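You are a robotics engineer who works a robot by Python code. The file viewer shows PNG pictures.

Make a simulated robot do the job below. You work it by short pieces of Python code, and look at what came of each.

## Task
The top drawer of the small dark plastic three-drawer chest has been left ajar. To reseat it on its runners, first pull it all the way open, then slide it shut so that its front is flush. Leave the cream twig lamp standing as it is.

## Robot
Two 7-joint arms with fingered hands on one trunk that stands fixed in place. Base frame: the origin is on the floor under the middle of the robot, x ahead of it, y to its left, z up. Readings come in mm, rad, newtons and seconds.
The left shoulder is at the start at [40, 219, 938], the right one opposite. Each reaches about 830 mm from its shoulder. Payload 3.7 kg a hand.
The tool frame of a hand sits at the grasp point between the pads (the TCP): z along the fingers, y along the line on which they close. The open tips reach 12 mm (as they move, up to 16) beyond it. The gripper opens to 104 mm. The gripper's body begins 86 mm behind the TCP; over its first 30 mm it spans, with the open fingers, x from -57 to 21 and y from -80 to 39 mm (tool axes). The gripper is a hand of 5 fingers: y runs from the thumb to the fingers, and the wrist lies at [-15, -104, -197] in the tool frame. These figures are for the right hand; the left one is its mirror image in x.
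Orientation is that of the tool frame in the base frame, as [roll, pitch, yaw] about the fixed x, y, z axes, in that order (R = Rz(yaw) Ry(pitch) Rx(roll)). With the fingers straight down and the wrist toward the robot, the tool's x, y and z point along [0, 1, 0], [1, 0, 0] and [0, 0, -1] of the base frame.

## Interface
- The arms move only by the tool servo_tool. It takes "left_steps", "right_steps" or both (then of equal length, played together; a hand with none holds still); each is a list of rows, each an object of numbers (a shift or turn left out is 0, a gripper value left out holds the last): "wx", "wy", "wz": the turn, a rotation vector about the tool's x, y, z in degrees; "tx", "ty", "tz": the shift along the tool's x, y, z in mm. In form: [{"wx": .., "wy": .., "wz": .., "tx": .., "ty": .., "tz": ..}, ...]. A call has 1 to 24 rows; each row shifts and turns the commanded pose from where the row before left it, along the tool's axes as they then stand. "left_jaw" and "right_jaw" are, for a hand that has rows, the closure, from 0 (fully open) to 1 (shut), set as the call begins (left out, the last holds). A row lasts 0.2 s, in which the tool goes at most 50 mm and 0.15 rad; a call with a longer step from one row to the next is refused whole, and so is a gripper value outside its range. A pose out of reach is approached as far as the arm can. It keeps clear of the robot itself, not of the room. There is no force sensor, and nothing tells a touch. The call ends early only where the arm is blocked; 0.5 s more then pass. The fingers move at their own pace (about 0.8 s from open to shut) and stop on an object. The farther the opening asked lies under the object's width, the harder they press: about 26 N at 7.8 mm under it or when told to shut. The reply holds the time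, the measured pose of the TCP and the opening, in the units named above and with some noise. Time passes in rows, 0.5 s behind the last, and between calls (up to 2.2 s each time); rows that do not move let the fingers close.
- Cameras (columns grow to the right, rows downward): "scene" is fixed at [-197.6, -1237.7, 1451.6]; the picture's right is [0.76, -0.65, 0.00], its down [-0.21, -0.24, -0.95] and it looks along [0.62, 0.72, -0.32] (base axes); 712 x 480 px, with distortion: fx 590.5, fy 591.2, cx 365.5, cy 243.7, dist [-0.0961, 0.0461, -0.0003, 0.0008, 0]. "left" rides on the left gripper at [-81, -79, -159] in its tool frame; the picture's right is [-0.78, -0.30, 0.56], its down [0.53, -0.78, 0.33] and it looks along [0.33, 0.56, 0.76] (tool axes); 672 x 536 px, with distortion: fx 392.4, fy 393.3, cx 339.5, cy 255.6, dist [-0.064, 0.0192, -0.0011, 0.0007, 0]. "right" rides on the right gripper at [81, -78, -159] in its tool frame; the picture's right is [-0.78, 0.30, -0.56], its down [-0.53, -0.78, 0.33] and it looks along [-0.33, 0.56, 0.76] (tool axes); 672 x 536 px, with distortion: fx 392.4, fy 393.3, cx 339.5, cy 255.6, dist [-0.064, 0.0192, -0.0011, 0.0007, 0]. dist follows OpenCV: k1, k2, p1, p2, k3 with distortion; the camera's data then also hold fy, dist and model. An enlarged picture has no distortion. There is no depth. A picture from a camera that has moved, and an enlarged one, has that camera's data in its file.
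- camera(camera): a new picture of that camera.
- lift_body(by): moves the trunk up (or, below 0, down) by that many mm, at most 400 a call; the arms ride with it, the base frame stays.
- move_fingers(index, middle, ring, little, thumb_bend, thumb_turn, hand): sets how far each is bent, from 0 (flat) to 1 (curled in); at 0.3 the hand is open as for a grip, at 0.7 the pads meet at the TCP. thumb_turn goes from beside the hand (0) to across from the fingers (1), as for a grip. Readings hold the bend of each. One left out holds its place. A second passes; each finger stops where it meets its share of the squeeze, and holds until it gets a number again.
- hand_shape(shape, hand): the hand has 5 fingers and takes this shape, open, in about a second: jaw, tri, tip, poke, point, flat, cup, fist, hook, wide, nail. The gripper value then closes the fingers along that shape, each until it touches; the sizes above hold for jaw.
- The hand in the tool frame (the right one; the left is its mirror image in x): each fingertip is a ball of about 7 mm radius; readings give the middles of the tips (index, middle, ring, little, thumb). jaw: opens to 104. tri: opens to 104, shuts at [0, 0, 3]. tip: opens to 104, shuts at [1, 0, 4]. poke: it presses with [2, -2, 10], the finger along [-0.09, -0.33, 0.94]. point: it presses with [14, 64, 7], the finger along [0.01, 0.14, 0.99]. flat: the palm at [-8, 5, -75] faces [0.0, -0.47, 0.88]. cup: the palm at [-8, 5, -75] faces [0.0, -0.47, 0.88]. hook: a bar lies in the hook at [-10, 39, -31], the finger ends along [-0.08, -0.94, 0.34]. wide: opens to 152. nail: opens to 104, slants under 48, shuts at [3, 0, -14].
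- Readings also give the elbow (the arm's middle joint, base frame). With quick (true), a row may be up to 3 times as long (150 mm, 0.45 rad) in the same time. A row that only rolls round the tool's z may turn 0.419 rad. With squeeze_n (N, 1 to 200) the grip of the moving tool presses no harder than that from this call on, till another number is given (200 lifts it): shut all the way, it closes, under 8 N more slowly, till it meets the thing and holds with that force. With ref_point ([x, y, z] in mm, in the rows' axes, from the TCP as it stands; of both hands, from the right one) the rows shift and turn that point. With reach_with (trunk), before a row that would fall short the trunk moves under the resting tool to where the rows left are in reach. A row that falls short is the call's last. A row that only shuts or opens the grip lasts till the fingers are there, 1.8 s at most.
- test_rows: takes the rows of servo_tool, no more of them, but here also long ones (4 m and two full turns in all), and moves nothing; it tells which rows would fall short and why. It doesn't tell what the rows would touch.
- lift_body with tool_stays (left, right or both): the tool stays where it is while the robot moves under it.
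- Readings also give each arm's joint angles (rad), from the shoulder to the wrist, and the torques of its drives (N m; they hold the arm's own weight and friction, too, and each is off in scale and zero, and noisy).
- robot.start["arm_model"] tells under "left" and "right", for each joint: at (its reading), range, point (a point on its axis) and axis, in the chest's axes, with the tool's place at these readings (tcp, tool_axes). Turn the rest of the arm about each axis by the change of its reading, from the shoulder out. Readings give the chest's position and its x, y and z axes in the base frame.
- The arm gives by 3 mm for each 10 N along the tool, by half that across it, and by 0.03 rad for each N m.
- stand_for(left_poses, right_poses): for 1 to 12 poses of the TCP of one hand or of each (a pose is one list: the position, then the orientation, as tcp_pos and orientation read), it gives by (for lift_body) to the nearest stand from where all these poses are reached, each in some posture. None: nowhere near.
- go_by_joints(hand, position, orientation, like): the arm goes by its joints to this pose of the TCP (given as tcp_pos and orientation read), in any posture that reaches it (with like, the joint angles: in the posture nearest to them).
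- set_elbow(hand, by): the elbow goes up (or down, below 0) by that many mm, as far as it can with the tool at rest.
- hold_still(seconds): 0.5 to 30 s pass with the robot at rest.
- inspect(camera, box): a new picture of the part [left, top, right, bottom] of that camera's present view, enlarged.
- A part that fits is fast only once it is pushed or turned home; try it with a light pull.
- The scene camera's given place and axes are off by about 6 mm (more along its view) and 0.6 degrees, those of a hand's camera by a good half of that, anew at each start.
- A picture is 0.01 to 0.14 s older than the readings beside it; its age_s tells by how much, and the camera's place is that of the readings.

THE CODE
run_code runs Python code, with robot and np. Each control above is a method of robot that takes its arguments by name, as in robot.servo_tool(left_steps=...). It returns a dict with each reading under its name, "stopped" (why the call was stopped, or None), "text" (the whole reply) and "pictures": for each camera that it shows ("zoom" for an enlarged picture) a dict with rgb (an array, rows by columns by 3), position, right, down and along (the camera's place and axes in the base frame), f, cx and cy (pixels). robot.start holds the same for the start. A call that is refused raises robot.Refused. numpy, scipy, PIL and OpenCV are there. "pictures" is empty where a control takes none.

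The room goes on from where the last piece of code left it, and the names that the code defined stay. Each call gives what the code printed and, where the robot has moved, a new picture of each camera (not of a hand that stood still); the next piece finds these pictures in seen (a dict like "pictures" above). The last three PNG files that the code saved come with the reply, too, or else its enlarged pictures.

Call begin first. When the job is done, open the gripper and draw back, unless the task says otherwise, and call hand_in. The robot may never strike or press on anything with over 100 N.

Request:
begin()

```text
The code runs in /workdir/runs/start0.
time_s: 0.0
left_tcp_pos: [505.0, 24.7, 849.9]
left_orientation: [-3.14, -0.003, 1.571]
left_width: 103.6
left_shape: jaw
left_bend: [0.3, 0.3, 0.3, 0.3, 0.3, 0.97]
left_fingertips: [[-6.1, 58.1, 2.9], [10.7, 59.0, 3.7], [28.2, 59.5, -0.4], [42.2, 56.5, -19.0], [0.0, -58.9, 2.6]]
left_joint angles: [1.621, 0.367, -1.272, 1.775, 1.038, -1.728, 1.281]
left_joint torques: [16.02, 0.16, 6.24, -1.33, -0.75, 0.16, 0.08]
left_elbow: [343.3, 315.0, 957.6]
right_tcp_pos: [418.5, -447.4, 869.4]
right_orientation: [3.142, -0.002, 1.572]
right_width: 103.8
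right_shape: jaw
right_bend: [0.3, 0.3, 0.3, 0.3, 0.3, 0.97]
right_fingertips: [[6.1, 57.6, 3.2], [-11.0, 59.8, 3.7], [-28.0, 58.9, 0.1], [-42.7, 56.8, -19.3], [0.1, -59.6, 1.7]]
right_joint angles: [-0.021, 1.569, 0.468, 1.901, -1.639, 1.382, -2.806]
right_joint torques: [5.98, 9.23, 9.83, -0.71, -0.28, -1.16, -0.04]
right_elbow: [59.0, -539.3, 945.4]
trunk travel left (down, up): [-175.0, 296.0]
chest position: [1.1, -1.5, 938.2]
chest axes: [[1.0, -0.0002, -0.0008], [0.0002, 1.0, 0.0018], [0.0008, -0.0018, 1.0]]
at 0 s; pictures: scene, right, left
```

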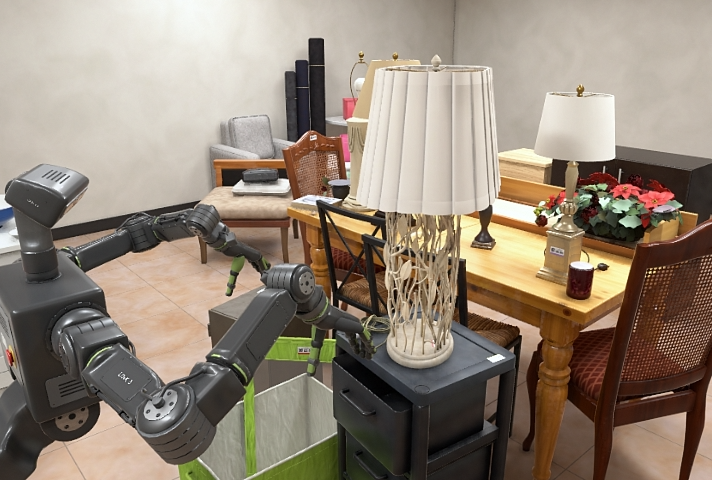

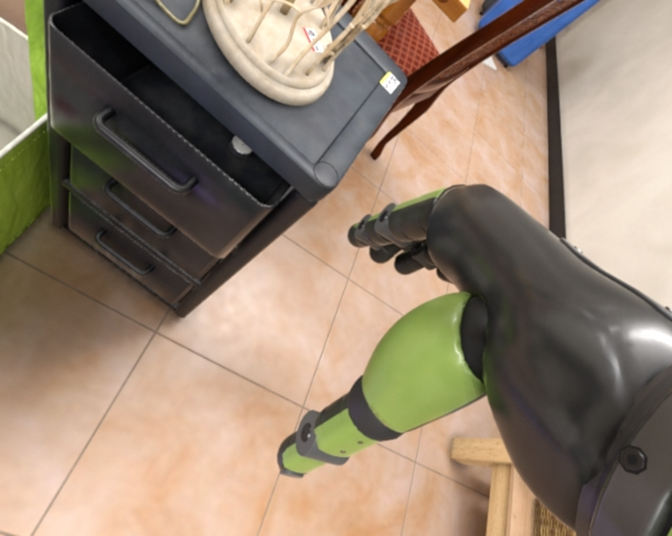

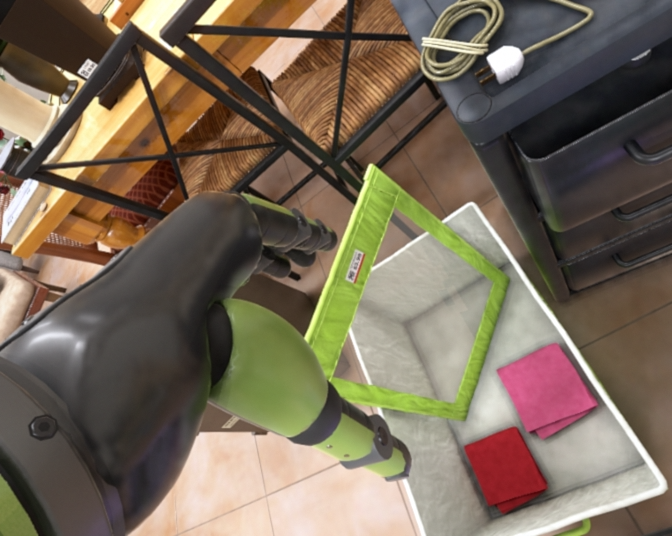

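```python
import json
from PIL import Image
S=robot.start
print(S.keys())
for k,v in S['pictures'].items():
    print(k,{a:b for a,b in v.items() if a!='rgb'})
print(S['arm_model'])
P0=S['pictures']
z1=robot.inspect(camera='scene',box=[300,300,540,480])
z2=robot.inspect(camera='right',box=[20,0,340,330])
z3=robot.inspect(camera='left',box=[420,0,672,320])
for i,z in enumerate([z1,z2,z3]):
    print({a:b for a,b in z['pictures']['zoom'].items() if a!='rgb'}, z['pictures']['zoom']['rgb'].shape)
```

```text
dict_keys(['stopped', 'text', 'time_s', 'left_tcp_pos', 'left_orientation', 'left_width', 'left_shape', 'left_bend', 'left_fingertips', 'left_joint angles', 'left_joint torques', 'left_elbow', 'right_tcp_pos', 'right_orientation', 'right_width', 'right_shape', 'right_bend', 'right_fingertips', 'right_joint angles', 'right_joint torques', 'right_elbow', 'trunk travel left (down, up)', 'chest position', 'chest axes', 'pictures', 'arm_model'])
scene {'position': array([ -197.6, -1237.7,  1451.6]), 'right': array([ 0.7566, -0.6539,  0.    ]), 'down': array([-0.2096, -0.2425, -0.9473]), 'along': array([ 0.6194,  0.7166, -0.3205]), 'f': 590.5, 'cx': 365.5, 'cy': 243.7, 'fy': 591.2, 'dist': array([-0.0961,  0.0461, -0.0003,  0.0008,  0.    ]), 'model': 'radial', 'age_s': 0.067}
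right {'position': array([ 341.6, -367.6, 1026.6]), 'right': array([ 0.297 , -0.7757,  0.5568]), 'down': array([-0.7764, -0.5357, -0.3322]), 'along': array([ 0.556 , -0.3337, -0.7613]), 'f': 392.4, 'cx': 339.5, 'cy': 255.6, 'fy': 393.3, 'dist': array([-0.064 ,  0.0192, -0.0011,  0.0007,  0.    ]), 'model': 'radial', 'age_s': 0.044}
left {'position': array([ 427.3,  -57.2, 1008.3]), 'right': array([-0.2967, -0.7754, -0.5574]), 'down': array([-0.7776,  0.535 , -0.3304]), 'along': array([ 0.5543,  0.3354, -0.7617]), 'f': 392.4, 'cx': 339.5, 'cy': 255.6, 'fy': 393.3, 'dist': array([-0.064 ,  0.0192, -0.0011,  0.0007,  0.    ]), 'model': 'radial', 'age_s': 0.022}
{'left': {'at': [1.62106, 0.36634, -1.27182, 1.77517, 1.0376, -1.7277, 1.28107], 'range': [[-1.15192, 2.96706], [-0.40143, 2.56563], [-2.56563, 2.56563], [0.03491, 2.51327], [-2.86234, 2.86234], [-2.00713, 2.00713], [-3.00197, 3.00197]], 'point': [[39.2, 152.3, 0.3], [39.2, 220.9, 0.2], [128.0, 254.9, 4.7], [341.6, 316.7, 21.4], [373.4, 231.4, 51.4], [399.4, 43.1, 110.6], [432.6, 43.0, 66.7]], 'axis': [[0.0, -1.0, 0.0018], [-0.051, 0.0018, 0.9987], [-0.9324, -0.3583, -0.0469], [0.1541, -0.2768, -0.9485], [-0.1308, 0.9458, -0.2972], [-0.7651, -0.2869, -0.5764], [-0.6023, 0.0023, 0.7983]], 'slides': [False, False, False, False, False, False, False], 'tcp': [504.0, 27.6, -86.6], 'tool_axes': [[0.0003, 1.0, -0.0027], [1.0, -0.0003, 0.0006], [0.0006, -0.0027, -1.0]]}, 'right': {'at': [-0.02147, 1.56905, 0.46688, 1.90066, -1.63834, 1.38195, -2.80736], 'range': [[-1.15192, 2.96706], [-0.40143, 2.56563], [-2.56563, 2.56563], [0.03491, 2.51327], [-2.86234, 2.86234], [-2.00713, 2.00713], [-3.00197, 3.00197]], 'point': [[39.2, -148.9, 0.9], [39.2, -217.4, 1.0], [39.2, -312.6, 1.0], [57.3, -534.6, 9.7], [143.1, -523.2, 50.7], [313.0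, -458.7, 132.0], [346.1, -458.8, 88.1]], 'axis': [[0.0, -1.0, 0.0018], [-0.9998, 0.0, 0.0207], [0.0, -1.0, 0.0], [-0.4316, 0.0, 0.9021], [0.8535, 0.3239, 0.4083], [-0.2623, 0.944, -0.2003], [0.6026, -0.0019, -0.7981]], 'slides': [False, False, False, False, False, False, False], 'tcp': [417.6, -444.2, -65.2], 'tool_axes': [[-0.0005, 1.0, -0.0028], [1.0, 0.0005, 0.0009], [0.0009, -0.0028, -1.0]]}}
{'position': array([ -197.6, -1237.7,  1451.6]), 'right': array([ 0.7566, -0.6539,  0.    ]), 'down': array([-0.2096, -0.2425, -0.9473]), 'along': array([ 0.6194,  0.7166, -0.3205]), 'f': 1536.3, 'cx': 210.8, 'cy': -146.6, 'age_s': 0.067} (481, 712, 3)
{'position': array([ 341.6, -367.6, 1026.6]), 'right': array([ 0.297 , -0.7757,  0.5568]), 'down': array([-0.7764, -0.5357, -0.3322]), 'along': array([ 0.556 , -0.3337, -0.7613]), 'f': 611.2, 'cx': 578.9, 'cy': 416.6, 'age_s': 0.044} (538, 672, 3)
{'position': array([ 427.3,  -57.2, 1008.3]), 'right': array([-0.2967, -0.7754, -0.5574]), 'down': array([-0.7776,  0.535 , -0.3304]), 'along': array([ 0.5543,  0.3354, -0.7617]), 'f': 631.0, 'cx': 74.1, 'cy': 429.5, 'age_s': 0.022} (538, 672, 3)
at 0 s; pictures: 002_zoom.png, 003_zoom.png, 004_zoom.png
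```

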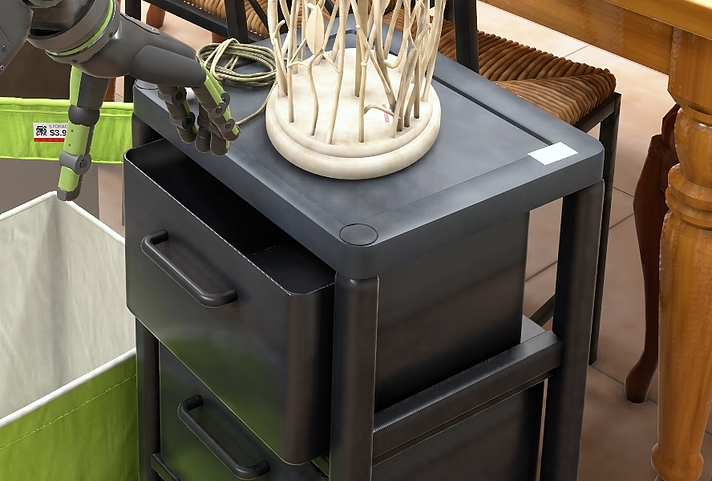

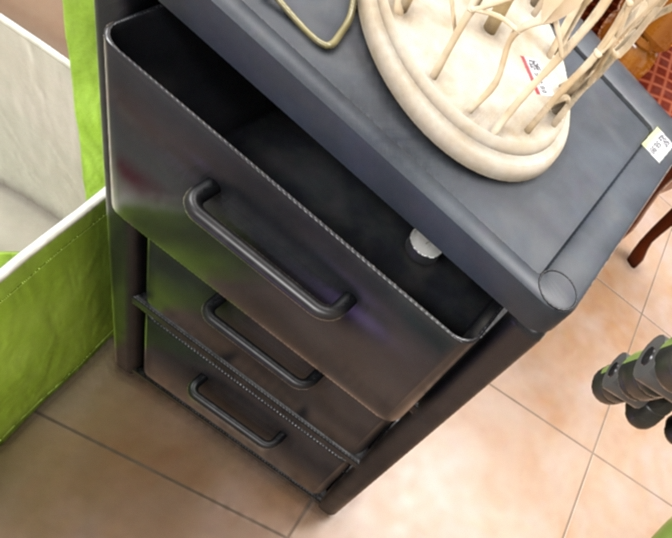

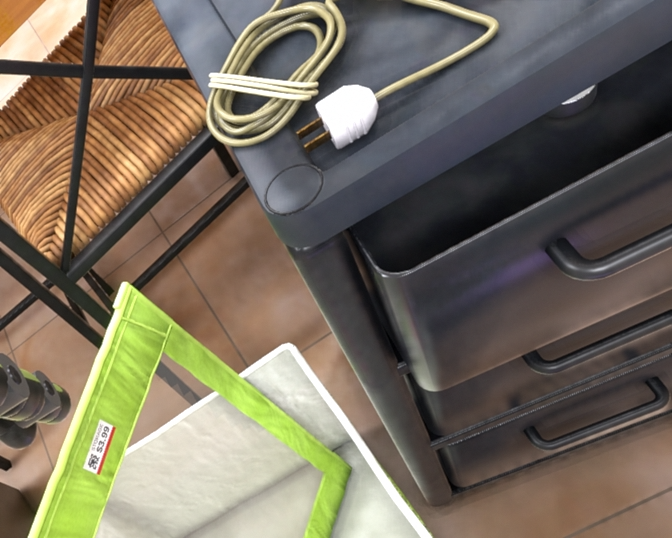

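```python
import cv2
from scipy.spatial.transform import Rotation as Rot
np.set_printoptions(precision=1,suppress=True,linewidth=160)
def ray(p,u,v):
    fy=p.get('fy',p['f'])
    if 'dist' in p:
        K=np.array([[p['f'],0,p['cx']],[0,fy,p['cy']],[0,0,1.]])
        x,y=cv2.undistortPoints(np.array([[[u,v]]],float),K,np.array(p['dist'],float))[0,0]
    else:
        x,y=(u-p['cx'])/p['f'],(v-p['cy'])/fy
    d=x*np.array(p['right'])+y*np.array(p['down'])+np.array(p['along'])
    return np.array(p['position'],float),d/np.linalg.norm(d)
def tri(*obs):
    A=np.zeros((3,3));b=np.zeros(3);rs=[]
    for p,u,v in obs:
        o,d=ray(p,u,v);M=np.eye(3)-np.outer(d,d);A+=M;b+=M@o;rs.append((o,M))
    X=np.linalg.solve(A,b)
    return X,np.array([np.linalg.norm(M@(X-o)) for o,M in rs])
def proj(p,X):
    X=np.atleast_2d(np.array(X,float))-np.array(p['position'])
    c=np.stack([X@p['right'],X@p['down'],X@p['along']],1)
    K=np.array([[p['f'],0,p['cx']],[0,p.get('fy',p['f']),p['cy']],[0,0,1.]])
    return cv2.projectPoints(c,np.zeros(3),np.zeros(3),K,np.array(p.get('dist',np.zeros(5)),float))[0][:,0]
def onz(p,u,v,z):
    o,d=ray(p,u,v);return o+d*(z-o[2])/d[2]
zs,zr,zl=[z['pictures']['zoom'] for z in (z1,z2,z3)]
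print('hL root',tri((zs,160,237),(zr,208,190),(zl,560,247)))
print('hL root',tri((zr,208,190),(zl,560,247)))
print('hR root',tri((zs,228,297),(zr,345,303)))
print('hL corner',tri((zs,147,246),(zr,192,205),(zl,585,270)))
print('hR corner',tri((zs,212,301),(zr,327,313)))
print('circle R',tri((zs,358,234),(zr,557,291)))
print('drawer top L corner',tri((zs,126,154),(zr,108,32),(zl,392,274)))
print('drawer top R corner',tri((zs,300,294),(zr,468,341)))
print('drawer bot R corner',tri((zs,300,463),(zr,392,421)))
print('h2 L root',tri((zs,194,402),(zr,217,301),(zl,530,355)))
print('h2 R root',tri((zs,262,467),(zr,316,377)))
print('h3 L root',tri((zr,201,379),(zl,530,430)))
print('h3 R root',tri((zr,280,436),(zl,655,383)))
print('sticker',tri((zs,553,153),(zr,657,144)))
print('thing',tri((zr,425,245),(zl,575,95)))
print('leg L foot',tri((zr,128,370),(zl,440,503)))
```

```text
hL root (array([ 628.2, -214.1,  604.7]), array([6. , 8.1, 4. ]))
hL root (array([ 638.9, -217. ,  588.6]), array([0.5, 0.5]))
hR root (array([ 602.3, -339. ,  617.1]), array([2.2, 2.2]))
hL corner (array([ 610.5, -214.5,  602.2]), array([5.3, 7.5, 3.4]))
hR corner (array([ 587.6, -333.4,  616.3]), array([1.9, 1.9]))
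circle R (array([ 648. , -452.7,  717.4]), array([0.5, 0.5]))
drawer top L corner (array([ 650.6, -130.1,  651.8]), array([5.3, 8.1, 3.7]))
drawer top R corner (array([ 608.2, -424.1,  660.6]), array([0., 0.]))
drawer bot R corner (array([ 610.3, -426.3,  481.4]), array([0.3, 0.3]))
h2 L root (array([ 664.2, -219.5,  393.2]), array([4.5, 8.5, 4.8]))
h2 R root (array([ 641.7, -345.2,  408.5]), array([1.8, 1.8]))
h3 L root (array([ 678.8, -222.9,  150.9]), array([1.7, 1.7]))
h3 R root (array([ 660.8, -343.1,  155.8]), array([2.7, 2.7]))
sticker (array([ 883.9, -478.9,  717. ]), array([2.6, 2.6]))
thing (array([ 820.2, -358.1,  464.8]), array([5.7, 5.7]))
leg L foot (array([ 704.2, -107. ,  -38.3]), array([5.2, 5.2]))
at 0 s; pictures: none, as the robot has not moved
```

```python
def Rof(o): return Rot.from_euler('xyz',o).as_matrix()
def Eof(R): return Rot.from_matrix(R).as_euler('xyz')
last=dict(S)
def upd(r):
    global last
    last=r; return r
def pose(h,r=None):
    r=r or last
    return np.array(r[h+'_tcp_pos'],float),Rof(r[h+'_orientation'])
def rows_between(p0,R0,p1,R1,step=30,rstep=0.1,n=None):
    rv=Rot.from_matrix(R0.T@R1).as_rotvec()
    if n is None: n=max(1,int(np.ceil(max(np.linalg.norm(p1-p0)/step,np.linalg.norm(rv)/rstep))))
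    rows=[];R=R0.copy()
    for i in range(n):
        t=R.T@((p1-p0)/n); w=np.degrees(rv/n)
        rows.append(dict(tx=float(t[0]),ty=float(t[1]),tz=float(t[2]),wx=float(w[0]),wy=float(w[1]),wz=float(w[2])))
        R=R@Rot.from_rotvec(rv/n).as_matrix()
    return rows
def Rtilt(yaw_deg,down_deg):
    # tool z points along heading yaw, pitched down by down_deg; y up/forward; x left
    a,b=np.radians(yaw_deg),np.radians(down_deg)
    f=np.array([np.cos(a),np.sin(a),0]);u=np.array([0,0,1.])
    z=f*np.cos(b)-u*np.sin(b); y=f*np.sin(b)+u*np.cos(b); x=np.cross(y,z)
    return np.stack([x,y,z],1)
print(Rtilt(0,90))
p0,R0=pose('right')
for tgt,R1 in [((480,-280,720),Rtilt(-8,55)),((590,-275,605),Rtilt(-8,45)),((350,-240,605),Rtilt(-8,45)),((590,-275,605),Rtilt(-8,30)),((350,-240,605),Rtilt(-8,30))]:
    r=robot.test_rows(right_steps=rows_between(p0,R0,np.array(tgt,float),R1,step=40))
    print(tgt,r['text'])
# hamper
for uv in [(473,203),(665,487),(372,166),(507,279),(463,417)]:
    print(uv,[onz(P0['left'],*uv,z) for z in (350,450,550,650)])
print(tri((zs,57,193),(zl,288,346)))
print(tri((zs,48,131),(zl,100,447)))
```

```text
[[-0.  1.  0.]
 [ 1.  0.  0.]
 [ 0.  0. -1.]]
(480, -280, 720) right hand would fall short: row 6, 7 (row 6: joint 5 at its end (1 is at the shoulder); short by 11.0 mm and 0.035 rad; another posture of the arm reaches the last pose; with reach_with the robot looks for a place from which the rows are in reach)
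right fingertips at the last pose, as now bent (base frame): [[530.0, -280.0, 752.0], [529.0, -297.0, 752.0], [524.0, -314.0, 755.0], [509.0, -327.0, 770.0], [433.0, -273.0, 686.0]]
(590, -275, 605) right hand would fall short: row 7, 8, 9 (row 7: joint 5, 7 at its end (1 is at the shoulder); short by 41.0 mm and 0.087 rad; another posture of the arm reaches the last pose; with reach_with the robot looks for a place from which the rows are in reach)
right fingertips at the last pose, as now bent (base frame): [[634.0, -275.0, 645.0], [633.0, -292.0, 645.0], [628.0, -308.0, 648.0], [611.0, -321.0, 660.0], [550.0, -269.0, 563.0]]
(350, -240, 605) right hand would fall short: row 5, 6, 7, 8, 9 (row 5: joint 4 at its end (1 is at the shoulder); short by 35.0 mm and 0.087 rad; another posture of the arm reaches the last pose; with reach_with the robot looks for a place from which the rows are in reach)
right fingertips at the last pose, as now bent (base frame): [[394.0, -240.0, 645.0], [393.0, -257.0, 645.0], [388.0, -273.0, 648.0], [371.0, -286.0, 660.0], [310.0, -234.0, 563.0]]
(590, -275, 605) right hand would fall short: row 8, 9, 10, 11 (row 8: joint 5, 7 at its end (1 is at the shoulder); short by 32.0 mm and 0.105 rad; another posture of the arm reaches the last pose; with reach_with the robot looks for a place from which the rows are in reach)
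right fingertips at the last pose, as now bent (base frame): [[622.0, -273.0, 655.0], [621.0, -290.0, 655.0], [615.0, -307.0, 657.0], [596.0, -319.0, 665.0], [563.0, -271.0, 554.0]]
(350, -240, 605) right hand would fall short: row 5, 6, 7, 8, 9, 10, 11 (row 5: joint 4 at its end (1 is at the shoulder); short by 14.0 mm and 0.035 rad; another posture of the arm reaches the last pose; with reach_with the robot looks for a place from which the rows are in reach)
right fingertips at the last pose, as now bent (base frame): [[382.0, -238.0, 655.0], [381.0, -255.0, 655.0], [376.0, -271.0, 657.0], [356.0, -284.0, 665.0], [323.0, -236.0, 554.0]]
(473, 203) [array([831.2, -58.9, 350. ]), array([769.9, -58.6, 450. ]), array([708.5, -58.4, 550. ]), array([647.1, -58.1, 650. ])]
(665, 487) [array([343.1, -61. , 350. ]), array([355.9, -60.4, 450. ]), array([368.7, -59.8, 550. ]), array([381.5, -59.2, 650. ])]
(372, 166) [array([1063. ,   76.5,  350. ]), array([966.4,  56.2, 450. ]), array([869.8,  35.9, 550. ]), array([773.3,  15.6, 650. ])]
(507, 279) [array([671.6, -35.9, 350. ]), array([634.5, -39.1, 450. ]), array([597.4, -42.3, 550. ]), array([560.3, -45.6, 650. ])]
(463, 417) [array([509.5, 132.6, 350. ]), array([497. , 103.8, 450. ]), array([484.5,  74.9, 550. ]), array([472. ,  46.1, 650. ])]
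(array([642.9, -50.3, 599.2]), array([30.8, 30.8]))
(array([727.2, 127.9, 547.3]), array([2.1, 2.1]))
at 0 s; pictures: scene
```

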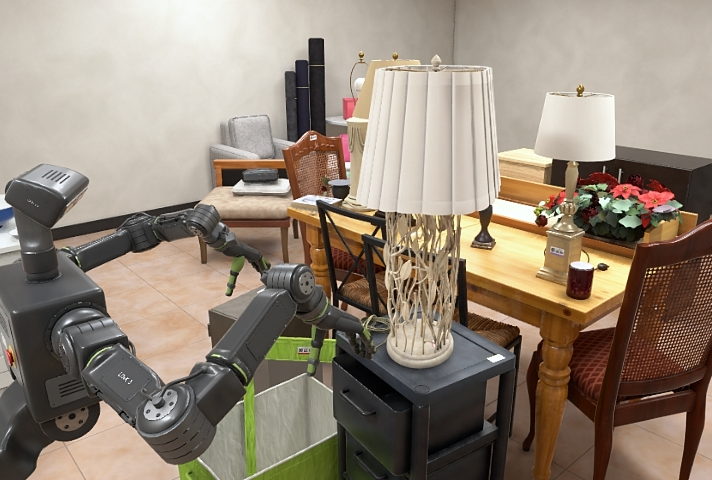

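```python
from scipy.optimize import least_squares
AM=S['arm_model']
def fk(h,q,chest=None,full=False):
    m=AM[h]; T=np.eye(4); pts=[];axs=[]
    for i in range(7):
        a=np.array(m['axis'][i]);a=a/np.linalg.norm(a);p=np.array(m['point'][i])
        pts.append(T[:3,:3]@p+T[:3,3]);axs.append(T[:3,:3]@a)
        Ri=Rot.from_rotvec(a*(q[i]-m['at'][i])).as_matrix()
        Ti=np.eye(4);Ti[:3,:3]=Ri;Ti[:3,3]=p-Ri@p
        T=T@Ti
    c=np.array(chest if chest is not None else last['chest position'],float)
    P=T[:3,:3]@np.array(m['tcp'])+T[:3,3]+c
    R=T[:3,:3]@np.array(m['tool_axes']).T
    if full: return P,R,np.array(pts)+c,np.array(axs)
    return P,R
def ik(h,P,R,q0,chest=None,w=0.5):
    rg=np.array(AM[h]['range'])
    def f(q):
        p,r=fk(h,q,chest)
        return np.r_[p-P,300*Rot.from_matrix(R.T@r).as_rotvec(),w*(q-q0)]
    s=least_squares(f,np.clip(q0,rg[:,0]+.06,rg[:,1]-.06),bounds=(rg[:,0]+.05,rg[:,1]-.05))
    return s.x,np.linalg.norm(s.fun[:6])
np.set_printoptions(precision=2)
rng=np.random.default_rng(0)
rg=np.array(AM['right']['range'])
for tilt in (45,30):
  for tgt in [(590,-275,605),(350,-240,605)]:
    print(tilt,tgt)
    for k in range(8):
        q0=rg[:,0]+(rg[:,1]-rg[:,0])*rng.uniform(.2,.8,7)
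        q,e=ik('right',np.array(tgt,float),Rtilt(-8,tilt),q0)
        if e<1:
            P,R,pts,ax=fk('right',q,full=True)
            print('  ',q,'elbow',pts[3].round(),'wrist',pts[5].round())
```

```text
45 (590, -275, 605)
   [ 1.1   0.89 -1.85  1.7   2.58  1.13 -1.  ] elbow [ 230. -452.  837.] wrist [ 377. -260.  671.]
   [ 0.21 -0.35  0.51  1.7   0.55 -0.48 -0.96] elbow [ 120. -119.  648.] wrist [ 377. -260.  671.]
   [ 0.13  0.43 -0.29  1.7  -0.62 -0.53  1.07] elbow [  96. -345.  653.] wrist [ 377. -260.  671.]
   [ 0.09  0.22 -0.08  1.7  -0.41 -0.42  0.64] elbow [  87. -287.  632.] wrist [ 377. -260.  671.]
   [ 0.1  -0.07  0.2   1.7   0.12 -0.37 -0.21] elbow [  93. -200.  626.] wrist [ 377. -260.  671.]
45 (350, -240, 605)
   [-0.69 -0.35  0.23  2.3   0.99 -0.28 -1.13] elbow [-134. -114.  695.] wrist [ 137. -225.  671.]
   [-0.24  0.99 -0.9   2.3  -1.16 -1.24  1.76] elbow [   9. -476.  755.] wrist [ 137. -225.  671.]
   [ 0.12  1.08 -1.32  2.3  -1.1  -1.44  1.86] elbow [  66. -490.  775.] wrist [ 137. -225.  671.]
   [-0.69 -0.35  0.23  2.3  -2.15  0.29  2.01] elbow [-134. -114.  695.] wrist [ 137. -225.  671.]
   [ 0.17  1.09 -1.37  2.3   2.05  1.46 -1.27] elbow [  72. -491.  778.] wrist [ 137. -225.  671.]
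   [-0.69  0.4  -0.21  2.3   1.94  0.56 -1.73] elbow [-132. -339.  701.] wrist [ 137. -225.  671.]
30 (590, -275, 605)
   [ 0.05 -0.    0.13  1.55  0.14  0.09 -0.14] elbow [  76. -222.  623.] wrist [ 367. -259.  613.]
   [ 0.05  0.04  0.08  1.55  0.61  0.11 -0.57] elbow [  75. -234.  624.] wrist [ 367. -259.  613.]
   [ 0.75  0.82 -1.51  1.55 -1.01 -1.18  2.22] elbow [ 198. -438.  772.] wrist [ 367. -259.  613.]
   [ 0.16  0.53 -0.52  1.55  1.72  0.63 -1.17] elbow [ 101. -371.  667.] wrist [ 367. -259.  613.]
   [ 0.04  0.05  0.07  1.55  0.66  0.11 -0.62] elbow [  75. -236.  624.] wrist [ 367. -259.  613.]
   [ 0.06 -0.05  0.19  1.55 -0.51  0.1   0.46] elbow [  79. -206.  624.] wrist [ 367. -259.  613.]
   [ 0.18 -0.35  0.57  1.55  1.6  -0.42 -1.97] elbow [ 110. -120.  645.] wrist [ 367. -259.  613.]
   [ 0.07 -0.11  0.25  1.55 -0.98  0.15  0.86] elbow [  82. -188.  626.] wrist [ 367. -259.  613.]
30 (350, -240, 605)
   [ 0.24  1.   -1.55  2.11 -1.39 -1.62  2.02] elbow [  85. -476.  758.] wrist [ 127. -224.  613.]
   [ 2.79  2.29  2.32  2.11  1.55  1.22 -1.16] elbow [ -22. -449.  729.] wrist [ 127. -224.  613.]
   [-0.72 -0.16  0.12  2.11 -0.18  0.32  0.14] elbow [-151. -173.  690.] wrist [ 127. -224.  613.]
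   [-0.68 -0.35  0.26  2.11 -0.78  0.42  0.67] elbow [-133. -115.  694.] wrist [ 127. -224.  613.]
   [-0.71 -0.23  0.17  2.11 -0.44  0.35  0.37] elbow [-146. -151.  691.] wrist [ 127. -224.  613.]
   [-0.61  0.58 -0.42  2.11 -1.8  -0.85  2.04] elbow [ -99. -385.  707.] wrist [ 127. -224.  613.]
   [-0.24  0.91 -0.97  2.11 -1.54 -1.32  1.99] elbow [   3. -460.  736.] wrist [ 127. -224.  613.]
at 0 s; pictures: none, as the robot has not moved
```

```python
qs=np.array(last['right_joint angles'])
print('stool',[onz(P0['right'],455,450,z) for z in (300,450,600)])
print('lamp base',onz(zs,352,120,740))
for tgt,R1,q0 in [((440,-480,830),Rtilt(-25,55),[0.2,0.9,-0.5,2.1,-0.9,-1.1,1.4]),((420,-500,850),Rtilt(-30,60),[0.2,0.9,-0.5,2.1,-0.9,-1.1,1.4]),((420,-500,850),Rtilt(-30,60),[0.2,1.1,-0.5,2.1,2.0,1.1,-1.2]),((418,-447,869),Rtilt(0,90),[0.0,1.5,0.4,1.9,-1.6,-1.4,0.4]),((418,-447,869),Rtilt(0,90),[0.0,1.5,0.4,1.9,1.6,1.4,-0.4])]:
    q,e=ik('right',np.array(tgt,float),R1,np.array(q0))
    print(tgt,q,e)
    for s in np.linspace(0,1,7):
        P,R,pts,ax=fk('right',qs+(q-qs)*s,full=True)
        print('   ',P.round(),'wrist',pts[5].round(),'elbow',pts[3].round(),'cam',(P+R@[81,-78,-159]).round())
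```

```text
stool [array([  582.97, -1165.97,   300.  ]), array([  533.14, -1001.16,   450.  ]), array([ 483.31, -836.34,  600.  ])]
lamp base [ 760.08 -336.01  740.  ]
(440, -480, 830) [-0.21  0.97  0.58  2.3   0.43 -1.21  0.71] 0.004839492746917627
    [ 419. -446.  874.] wrist [ 314. -460. 1071.] elbow [  58. -536.  948.] cam [ 340. -364. 1032.]
    [ 451. -317.  936.] wrist [ 309. -454. 1042.] elbow [  57. -535.  916.] cam [ 355. -374. 1095.]
    [ 455. -288. 1051.] wrist [ 302. -447. 1015.] elbow [  53. -532.  885.] cam [ 363. -452. 1102.]
    [ 460. -363. 1119.] wrist [ 293. -439.  991.] elbow [  48. -525.  854.] cam [ 373. -504. 1017.]
    [ 473. -465. 1079.] wrist [ 281. -430.  969.] elbow [  41. -515.  824.] cam [ 367. -465.  916.]
    [ 473. -510.  960.] wrist [ 268. -420.  949.] elbow [  32. -503.  796.] cam [ 346. -381.  887.]
    [ 440. -480.  830.] wrist [ 254. -410.  932.] elbow [  21. -487.  770.] cam [ 334. -341.  916.]
(420, -500, 850) [-0.03  0.94  0.62  2.29  0.51 -1.47  0.6 ] 0.004351653896467077
    [ 419. -446.  874.] wrist [ 314. -460. 1071.] elbow [  58. -536.  948.] cam [ 340. -364. 1032.]
    [ 454. -316.  958.] wrist [ 305. -456. 1050.] elbow [  57. -535.  915.] cam [ 346. -376. 1109.]
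    [ 448. -299. 1096.] wrist [ 296. -450. 1031.] elbow [  56. -531.  883.] cam [ 344. -462. 1125.]
    [ 439. -398. 1170.] wrist [ 285. -443. 1014.] elbow [  55. -524.  851.] cam [ 353. -520. 1044.]
    [ 445. -513. 1119.] wrist [ 274. -436.  997.] elbow [  54. -513.  820.] cam [ 357. -480.  948.]
    [ 448. -550.  985.] wrist [ 262. -427.  982.] elbow [  52. -499.  790.] cam [ 345. -398.  923.]
    [ 420. -500.  850.] wrist [ 249. -418.  969.] elbow [  51. -482.  762.] cam [ 333. -356.  949.]
(420, -500, 850) [-0.02  2.52 -0.74  2.26  2.81  0.66 -0.26] 32.67253359953553
    [ 419. -446.  874.] wrist [ 314. -460. 1071.] elbow [  58. -536.  948.] cam [ 340. -364. 1032.]
    [ 353. -284.  877.] wrist [ 331. -428. 1046.] elbow [  61. -531.  994.] cam [ 366. -330. 1066.]
    [ 327. -197.  952.] wrist [ 334. -411. 1015.] elbow [  62. -520. 1038.] cam [ 417. -347. 1037.]
    [ 391. -196. 1011.] wrist [ 324. -408.  986.] elbow [  63. -502. 1081.] cam [ 418. -377.  945.]
    [ 475. -276.  987.] wrist [ 303. -416.  963.] elbow [  63. -479. 1121.] cam [ 351. -377.  876.]
    [ 488. -400.  908.] wrist [ 271. -431.  951.] elbow [  62. -450. 1157.] cam [ 301. -352.  886.]
    [ 414. -513.  840.] wrist [ 231. -447.  952.] elbow [  61. -415. 1188.] cam [ 312. -379.  937.]
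(418, -447, 869) [ 0.65  1.01  0.25  1.9   1.08 -1.96  0.17] 0.0033802140663126462
    [ 419. -446.  874.] wrist [ 314. -460. 1071.] elbow [  58. -536.  948.] cam [ 340. -364. 1032.]
    [ 464. -325. 1006.] wrist [ 305. -471. 1068.] elbow [  60. -535.  920.] cam [ 338. -396. 1137.]
    [ 450. -361. 1184.] wrist [ 301. -477. 1064.] elbow [  69. -532.  893.] cam [ 327. -510. 1162.]
    [ 438. -517. 1233.] wrist [ 299. -480. 1061.] elbow [  84. -526.  868.] cam [ 343. -576. 1073.]
    [ 464. -621. 1118.] wrist [ 302. -478. 1060.] elbow [ 104. -516.  847.] cam [ 364. -520.  984.]
    [ 478. -572.  958.] wrist [ 307. -472. 1061.] elbow [ 128. -505.  831.] cam [ 358. -421.  983.]
    [ 418. -447.  869.] wrist [ 314. -462. 1066.] elbow [ 156. -490.  820.] cam [ 340. -366. 1028.]
(418, -447, 869) [ 0.12  2.33 -0.34  1.9   2.25 -0.57  0.04] 0.002595546892746921
    [ 419. -446.  874.] wrist [ 314. -460. 1071.] elbow [  58. -536.  948.] cam [ 340. -364. 1032.]
    [ 419. -300.  927.] wrist [ 327. -445. 1069.] elbow [  59. -533.  986.] cam [ 371. -356. 1107.]
    [ 446. -246. 1029.] wrist [ 335. -437. 1066.] elbow [  58. -525. 1024.] cam [ 422. -415. 1123.]
    [ 515. -300. 1084.] wrist [ 337. -435. 1062.] elbow [  55. -513. 1060.] cam [ 436. -475. 1051.]
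    [ 555. -405. 1036.] wrist [ 335. -439. 1060.] elbow [  49. -496. 1094.] cam [ 383. -467.  969.]
    [ 510. -470.  934.] wrist [ 327. -449. 1061.] elbow [  42. -476. 1126.] cam [ 330. -402.  965.]
    [ 418. -447.  869.] wrist [ 314. -462. 1066.] elbow [  34. -452. 1155.] cam [ 340. -366. 1028.]
at 0 s; pictures: none, as the robot has not moved
```

```python
def show(r,h='right'):
    print('stopped',r['stopped'],'t',r['time_s'])
    print(h,'pos',r[h+'_tcp_pos'],'ori',r[h+'_orientation'],'w',r[h+'_width'])
    print(' q',r[h+'_joint angles'],'tau',r[h+'_joint torques'],'elbow',r[h+'_elbow'],'chest',r['chest position'])
def move(h,P,R=None,step=30,rstep=0.1,test=True,n=None,**kw):
    p0,R0=pose(h)
    R=R0 if R is None else R
    rows=rows_between(p0,R0,np.array(P,float),R,step,rstep,n)
    if test:
        t=robot.test_rows(**{h+'_steps':rows})['text']
        if 'fall short' in t and 'would fall short' in t:
            print('TEST:',t); return None
    r=upd(robot.servo_tool(**{h+'_steps':rows},**kw)); show(r,h); return r
r=move('right',(300,-640,880),Rtilt(-30,85))
qs=np.array(last['right_joint angles'])
tgt,R1=(330,-640,870),Rtilt(-40,55)
q,e=ik('right',np.array(tgt,float),R1,np.array([-0.2,1.2,0.5,2.2,0.4,-1.2,0.7]))
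print(q,e)
for s in np.linspace(0,1,7):
    P,R,pts,ax=fk('right',qs+(q-qs)*s,full=True)
    print('   ',P.round(),'wrist',pts[5].round(),'elbow',pts[3].round(),'cam',(P+R@[81,-78,-159]).round())
```

```text
stopped None t 2.9
right pos [300.7, -640.9, 879.7] ori [3.056, -0.001, 1.048] w 103.9
 q [-0.377, 1.206, 1.285, 1.751, -2.054, 1.742, -2.983] tau [3.19, 10.65, 7.3, 1.84, -0.05, -1.15, 0.02] elbow [11.1, -524.1, 848.4] chest [-0.4, -2.1, 936.5]
[-0.33  0.85  1.16  2.13  0.65 -1.28  0.33] 0.0016107627589689467
    [ 299. -639.  884.] wrist [ 186. -592. 1071.] elbow [   9. -523.  847.] cam [ 259. -523. 1036.]
    [ 387. -539.  973.] wrist [ 183. -583. 1053.] elbow [   4. -517.  830.] cam [ 249. -520. 1108.]
    [ 373. -490. 1112.] wrist [ 180. -574. 1035.] elbow [  -1. -509.  814.] cam [ 203. -582. 1139.]
    [ 309. -555. 1199.] wrist [ 177. -563. 1018.] elbow [  -6. -501.  797.] cam [ 195. -652. 1074.]
    [ 280. -670. 1159.] wrist [ 175. -551. 1001.] elbow [ -10. -492.  781.] cam [ 234. -635.  973.]
    [ 305. -714. 1019.] wrist [ 171. -538.  986.] elbow [ -14. -482.  766.] cam [ 263. -545.  932.]
    [ 330. -640.  870.] wrist [ 168. -524.  972.] elbow [ -18. -470.  751.] cam [ 263. -478.  956.]
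at 3 s; pictures: scene, right
```

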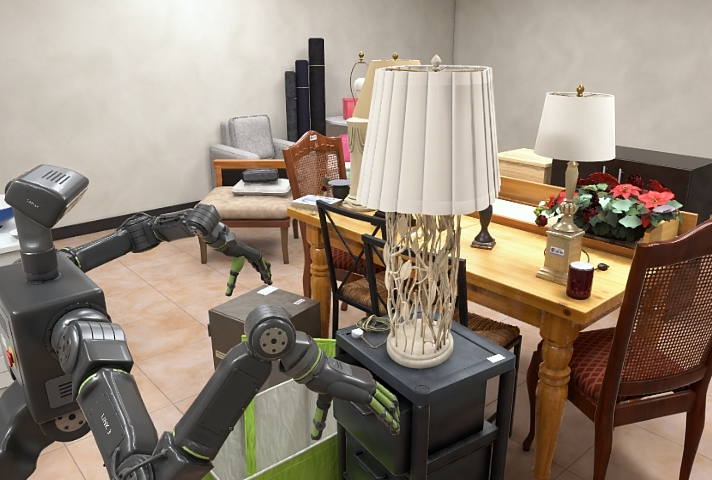

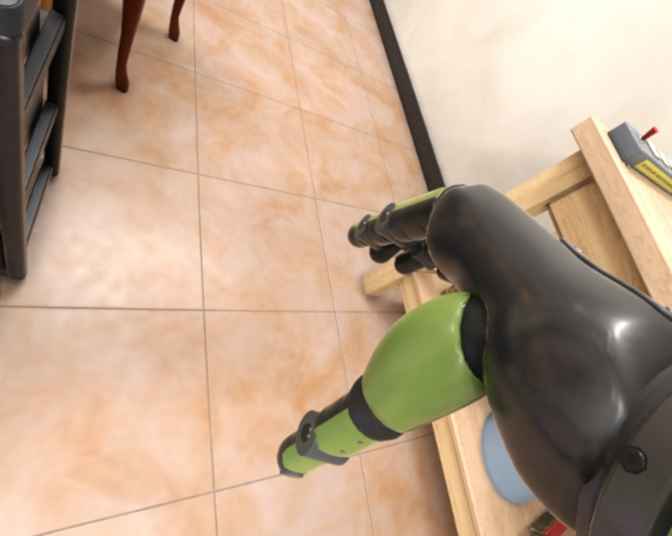

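```python
P1=dict(seen)
print('foot',tri((P0['right'],455,450),(P1['right'],368,285)))
print(onz(P1['right'],368,285,0))
for uv in [(590,120),(672,290),(655,130),(400,280),(455,530)]:
    print(uv,[onz(P1['right'],*uv,z).round() for z in (150,600,700,800,900)])
```

```text
foot (array([  680.41, -1485.06,    11.18]), array([1.67, 1.67]))
[  686.61 -1497.22     0.  ]
(590, 120) [array([ 2917., -5506.,   150.]), array([ 1560., -2959.,   600.]), array([ 1258., -2393.,   700.]), array([  957., -1827.,   800.]), array([  655., -1261.,   900.])]
(672, 290) [array([  754., -5317.,   150.]), array([  503., -2866.,   600.]), array([  447., -2322.,   700.]), array([  391., -1777.,   800.]), array([  335., -1233.,   900.])]
(655, 130) [array([  4986., -11553.,    150.]), array([ 2571., -5914.,   600.]), array([ 2035., -4661.,   700.]), array([ 1498., -3408.,   800.]), array([  961., -2155.,   900.])]
(400, 280) [array([  651., -1510.,   150.]), array([  452., -1006.,   600.]), array([ 408., -894.,  700.]), array([ 364., -782.,  800.]), array([ 320., -670.,  900.])]
(455, 530) [array([ -104., -1491.,   150.]), array([  83., -997.,  600.]), array([ 125., -887.,  700.]), array([ 167., -777.,  800.]), array([ 208., -667.,  900.])]
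at 3 s; pictures: none, as the robot has not moved
```

```python
r=upd(robot.go_by_joints(hand='right',position=list(map(float,tgt)),orientation=Eof(R1).tolist(),like=q.tolist())); show(r)
p0,R0=pose('right')
for t2,R2 in [((450,-330,760),Rtilt(-20,50)),((450,-260,700),Rtilt(-8,45)),((590,-275,605),Rtilt(-8,45))]:
    print(robot.test_rows(right_steps=rows_between(p0,R0,np.array(t2,float),R2,step=40))['text'])
```

```text
stopped None t 7.7
right pos [329.9, -639.8, 869.6] ori [2.531, -0.004, 0.872] w 103.9
 q [-1.147, 0.981, 1.501, 2.129, 0.709, -0.941, 0.796] tau [0.5, 4.51, 9.84, 0.36, -0.87, 1.13, 0.02] elbow [-105.3, -493.3, 871.2] chest [-0.1, -1.5, 935.8]
every row is in reach
right fingertips at the last pose, as now bent (base frame): [[495.0, -341.0, 794.0], [491.0, -357.0, 794.0], [483.0, -372.0, 797.0], [465.0, -381.0, 811.0], [408.0, -316.0, 720.0]]
every row is in reach
right fingertips at the last pose, as now bent (base frame): [[493.0, -261.0, 738.0], [492.0, -278.0, 738.0], [487.0, -294.0, 741.0], [470.0, -307.0, 753.0], [409.0, -255.0, 656.0]]
every row is in reach
right fingertips at the last pose, as now bent (base frame): [[633.0, -276.0, 642.0], [632.0, -293.0, 642.0], [626.0, -309.0, 645.0], [610.0, -322.0, 657.0], [549.0, -270.0, 561.0]]
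at 8 s; pictures: scene, right
```

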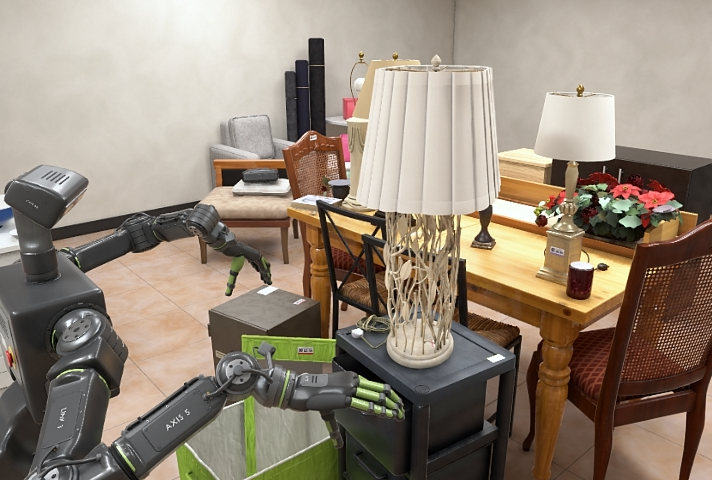

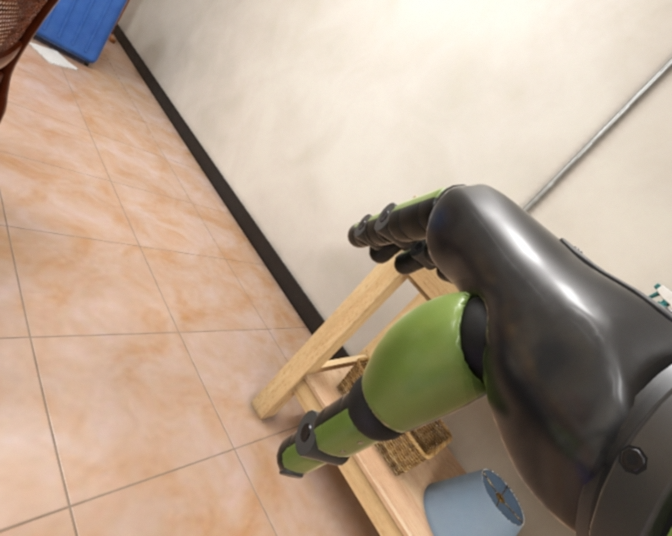

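```python
r=move('right',(450,-330,760),Rtilt(-8,50))
PA=robot.camera(camera='right')['pictures']['right']
r=move('right',(470,-270,670),Rtilt(-8,45))
PB=robot.camera(camera='right')['pictures']['right']
Image.fromarray(PA['rgb']).save('A.png')
```

```text
stopped None t 10.6
right pos [451.2, -330.4, 758.2] ori [2.448, 0.002, 1.431] w 103.9
 q [-0.251, 1.141, 0.023, 2.456, -0.063, -1.002, 1.206] tau [4.21, 6.4, 8.72, 2.38, -0.97, 0.64, -0.03] elbow [27.2, -509.0, 801.9] chest [0.4, -1.5, 937.1]
stopped None t 11.9
right pos [466.1, -269.7, 670.7] ori [2.357, -0.002, 1.427] w 103.9
 q [-0.166, 0.733, -0.333, 2.269, -0.606, -0.878, 1.204] tau [4.62, 4.9, 6.7, 4.95, -0.88, 0.58, -0.02] elbow [21.4, -424.8, 698.5] chest [0.6, -0.9, 936.8]
at 12 s; pictures: scene, right, A.png
```

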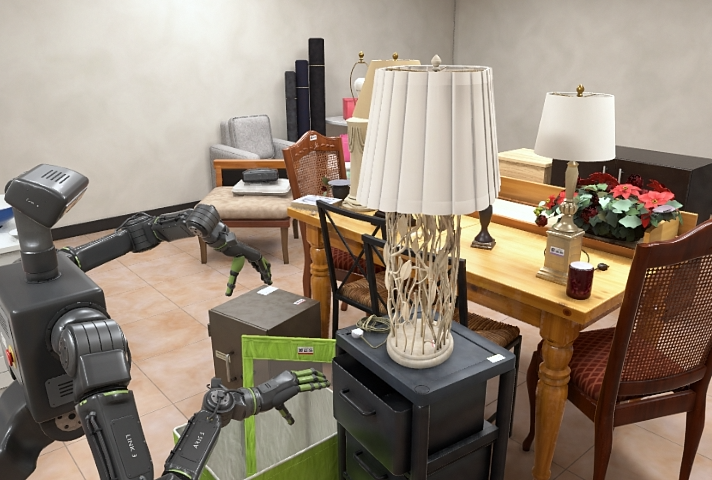

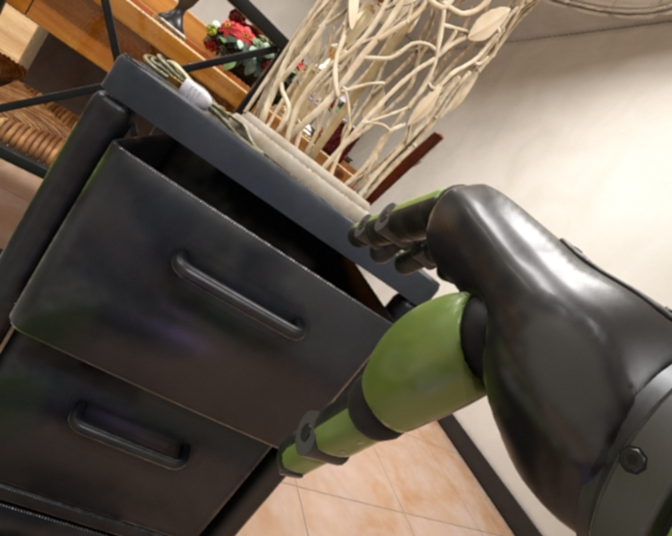

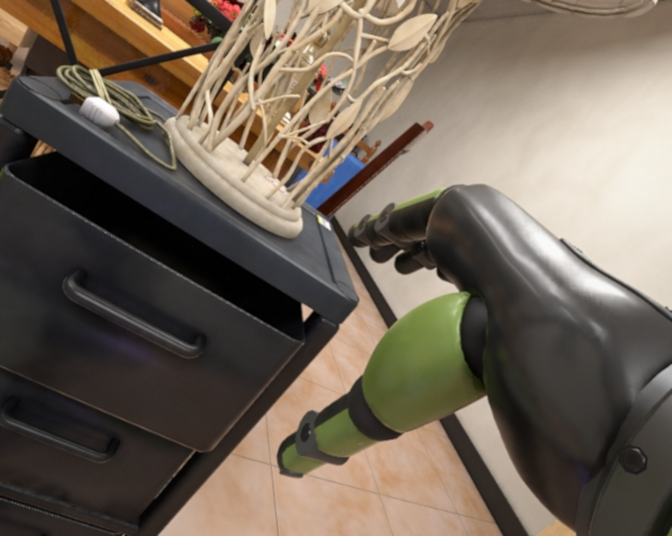

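```python
def zoom(cam,box):
    r=robot.inspect(camera=cam,box=[int(b) for b in box]); return r['pictures']['zoom']
def bright(p,name,g=0.6):
    a=(255*(p['rgb']/255.)**g).astype(np.uint8); Image.fromarray(a).save(name)
ZB=zoom('right',[150,215,330,360])
r=move('right',(520,-300,730),Rtilt(-8,78))
PC=robot.camera(camera='right')['pictures']['right']
c=proj(PC,[605,-275,605])[0];print(c)
ZC=zoom('right',[max(0,c[0]-110),max(0,c[1]-88),c[0]+110,c[1]+88])
bright(ZB,'ZB.png');bright(ZC,'ZC.png')
```

```text
stopped None t 13.6
right pos [522.7, -299.3, 728.1] ori [2.929, 0.002, 1.435] w 103.9
 q [0.571, 0.855, -0.401, 2.063, 0.518, -1.454, 0.735] tau [9.3, 5.01, 8.86, 2.76, -0.81, 1.07, 0.02] elbow [169.6, -453.2, 768.3] chest [1.4, -1.2, 937.5]
[228.56 284.48]
at 14 s; pictures: scene, right, ZB.png, ZC.png
```

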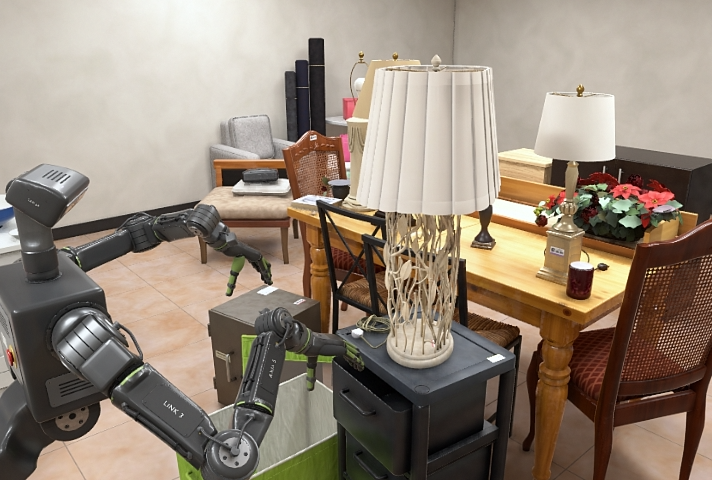

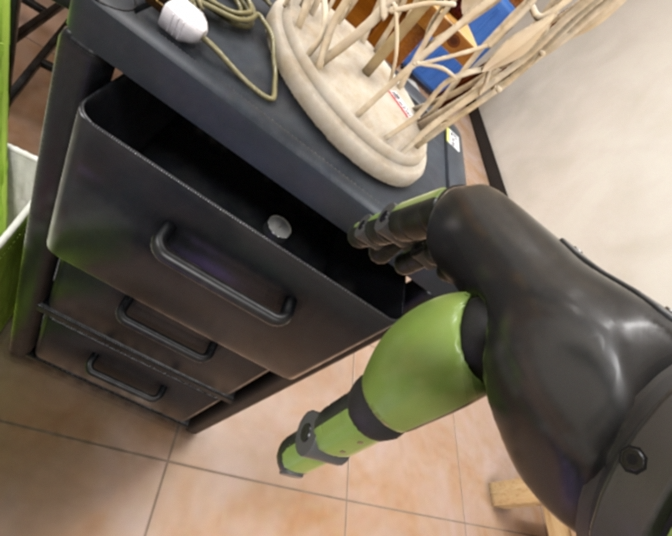

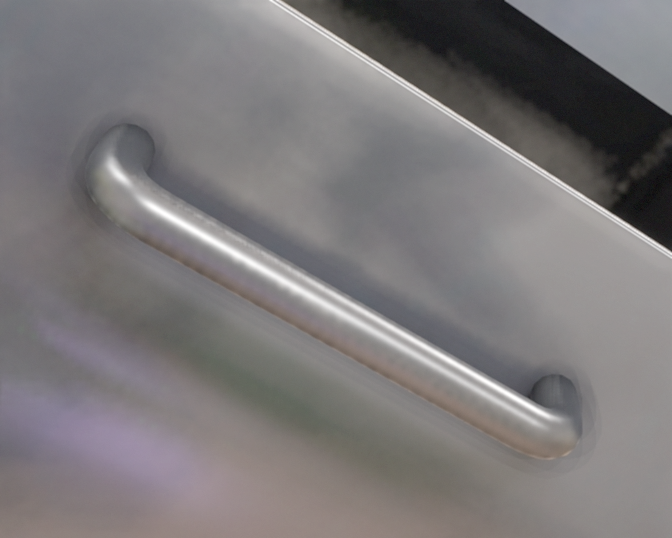

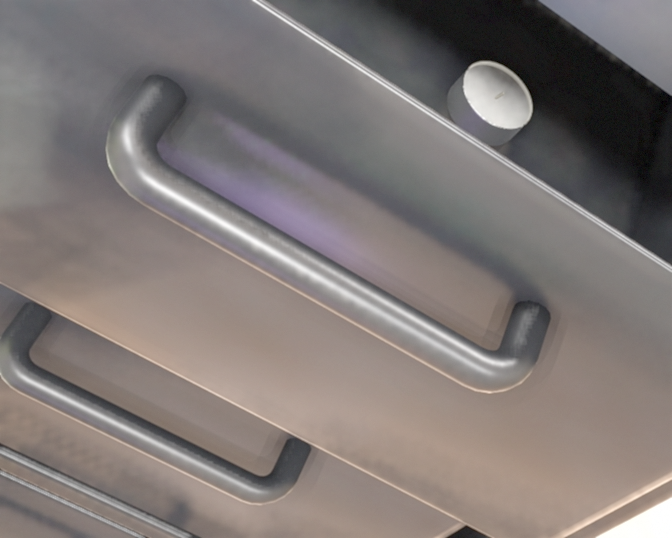

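```python
L,eL=tri((ZB,130,146),(ZC,163,95));Rr,eR=tri((ZB,554,394),(ZC,531,317));print(L,eL,Rr,eR)
print(tri((ZB,130,146),(ZC,163,95),(zr,208,190)),tri((ZB,554,394),(ZC,531,317),(zr,345,303)))
def plane(p,a,b):
    o,d1=ray(p,*a);_,d2=ray(p,*b);n=np.cross(d1,d2);n/=np.linalg.norm(n);return n,n@o
def line(*obs):
    pl=[plane(*o) for o in obs]
    N=np.array([p[0] for p in pl]);c=np.array([p[1] for p in pl])
    d=np.linalg.svd(N)[2][-1]
    if d[1]<0:d=-d
    X=np.linalg.lstsq(np.vstack([N,[0,1,0]]),np.r_[c,-275],rcond=None)[0]
    return X,d,np.degrees(np.arctan2(-d[0],d[1]))
print('bar',line((ZB,(170,218),(500,412)),(ZC,(200,207),(460,358))))
print('top edge',line((ZB,(275,0),(672,256)),(ZC,(256,0),(672,270))))
print('bar2',line((PB,(90,431),(160,459)),(PC,(135,324),(195,355))))
print('h2 roots',tri((PB,82,408),(PC,129,301)),tri((PB,185,449),(PC,213,346)))
print('top front upper edge',line((PB,(140,68),(345,214)),(PA,(40,95),(335,287))))
```

```text
[ 634.24 -217.13  600.82] [0.89 0.89] [ 619.35 -335.25  599.84] [0.48 0.48]
(array([ 634.24, -218.2 ,  599.53]), array([1.05, 2.15, 2.81])) (array([ 619.24, -336.51,  598.57]), array([1.27, 1.61, 2.64]))
bar (array([ 602.34, -275.  ,  599.6 ]), array([0.12, 0.99, 0.02]), np.float64(-7.006995878689213))
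top edge (array([ 630.81, -275.  ,  646.22]), array([0.13, 0.99, 0.  ]), np.float64(-7.219358507042452))
bar2 (array([ 645.92, -275.  ,  380.75]), array([0.13, 0.99, 0.01]), np.float64(-7.430146358685208))
h2 roots (array([ 674.57, -224.07,  382.82]), array([0.97, 0.97])) (array([ 656.75, -340.13,  386.65]), array([0.39, 0.39]))
top front upper edge (array([ 676.79, -275.  ,  703.42]), array([ 0.15,  0.99, -0.01]), np.float64(-8.88764775087886))
at 14 s; pictures: none, as the robot has not moved
```

```python
YAW=-7.2
F=np.array([np.cos(np.radians(YAW)),np.sin(np.radians(YAW)),0]);LV=np.array([-F[1],F[0],0]);UP=np.array([0,0,1.])
BAR=np.array([602.6,-273.2,600.])
RG=Rtilt(YAW,40)
G=BAR+8*LV
r=move('right',(490,-262,670),Rtilt(YAW,50),right_jaw=0.66)
r=move('right',G-45*RG[:,2],RG,step=20)
print(r['right_fingertips'],r['right_bend'])
p0,R0=pose('right')
rows=rows_between(p0,R0,G,RG)+rows_between(G,RG,G-260*F,RG,step=20)
print(robot.test_rows(right_steps=rows)['text'])
ZD=zoom('right',[220,230,420,390]);bright(ZD,'ZD.png')
ZL=zoom('left',[470,60,672,260]);bright(ZL,'ZL.png')
```

```text
stopped None t 15.1
right pos [489.4, -264.0, 671.8] ori [2.444, -0.003, 1.454] w 34.9
 q [-0.005, 0.768, -0.396, 2.231, -0.391, -0.953, 1.107] tau [6.07, 4.48, 6.62, 4.1, -0.89, 0.53, -0.09] elbow [58.4, -434.0, 703.9] chest [0.3, -1.5, 937.6]
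stopped None t 16.7
right pos [570.6, -261.1, 629.2] ori [2.267, 0.001, 1.435] w 35.7
 q [0.101, 0.525, -0.414, 1.819, -0.813, -0.635, 1.318] tau [7.11, 3.33, 6.33, 5.4, -0.71, 0.36, -0.04] elbow [87.3, -370.4, 661.5] chest [0.6, -1.3, 937.3]
[[5.6, 24.8, 3.8], [-11.5, 25.2, 3.5], [-27.3, 27.0, -0.7], [-43.1, 28.3, -12.0], [-0.2, -25.2, 3.3]] [0.56, 0.56, 0.56, 0.56, 0.56, 1.0]
every row is in reach
right fingertips at the last pose, as now bent (base frame): [[365.0, -229.0, 617.0], [363.0, -246.0, 617.0], [359.0, -262.0, 620.0], [349.0, -276.0, 629.0], [332.0, -231.0, 579.0]]
at 17 s; pictures: scene, right, ZD.png, ZL.png
```

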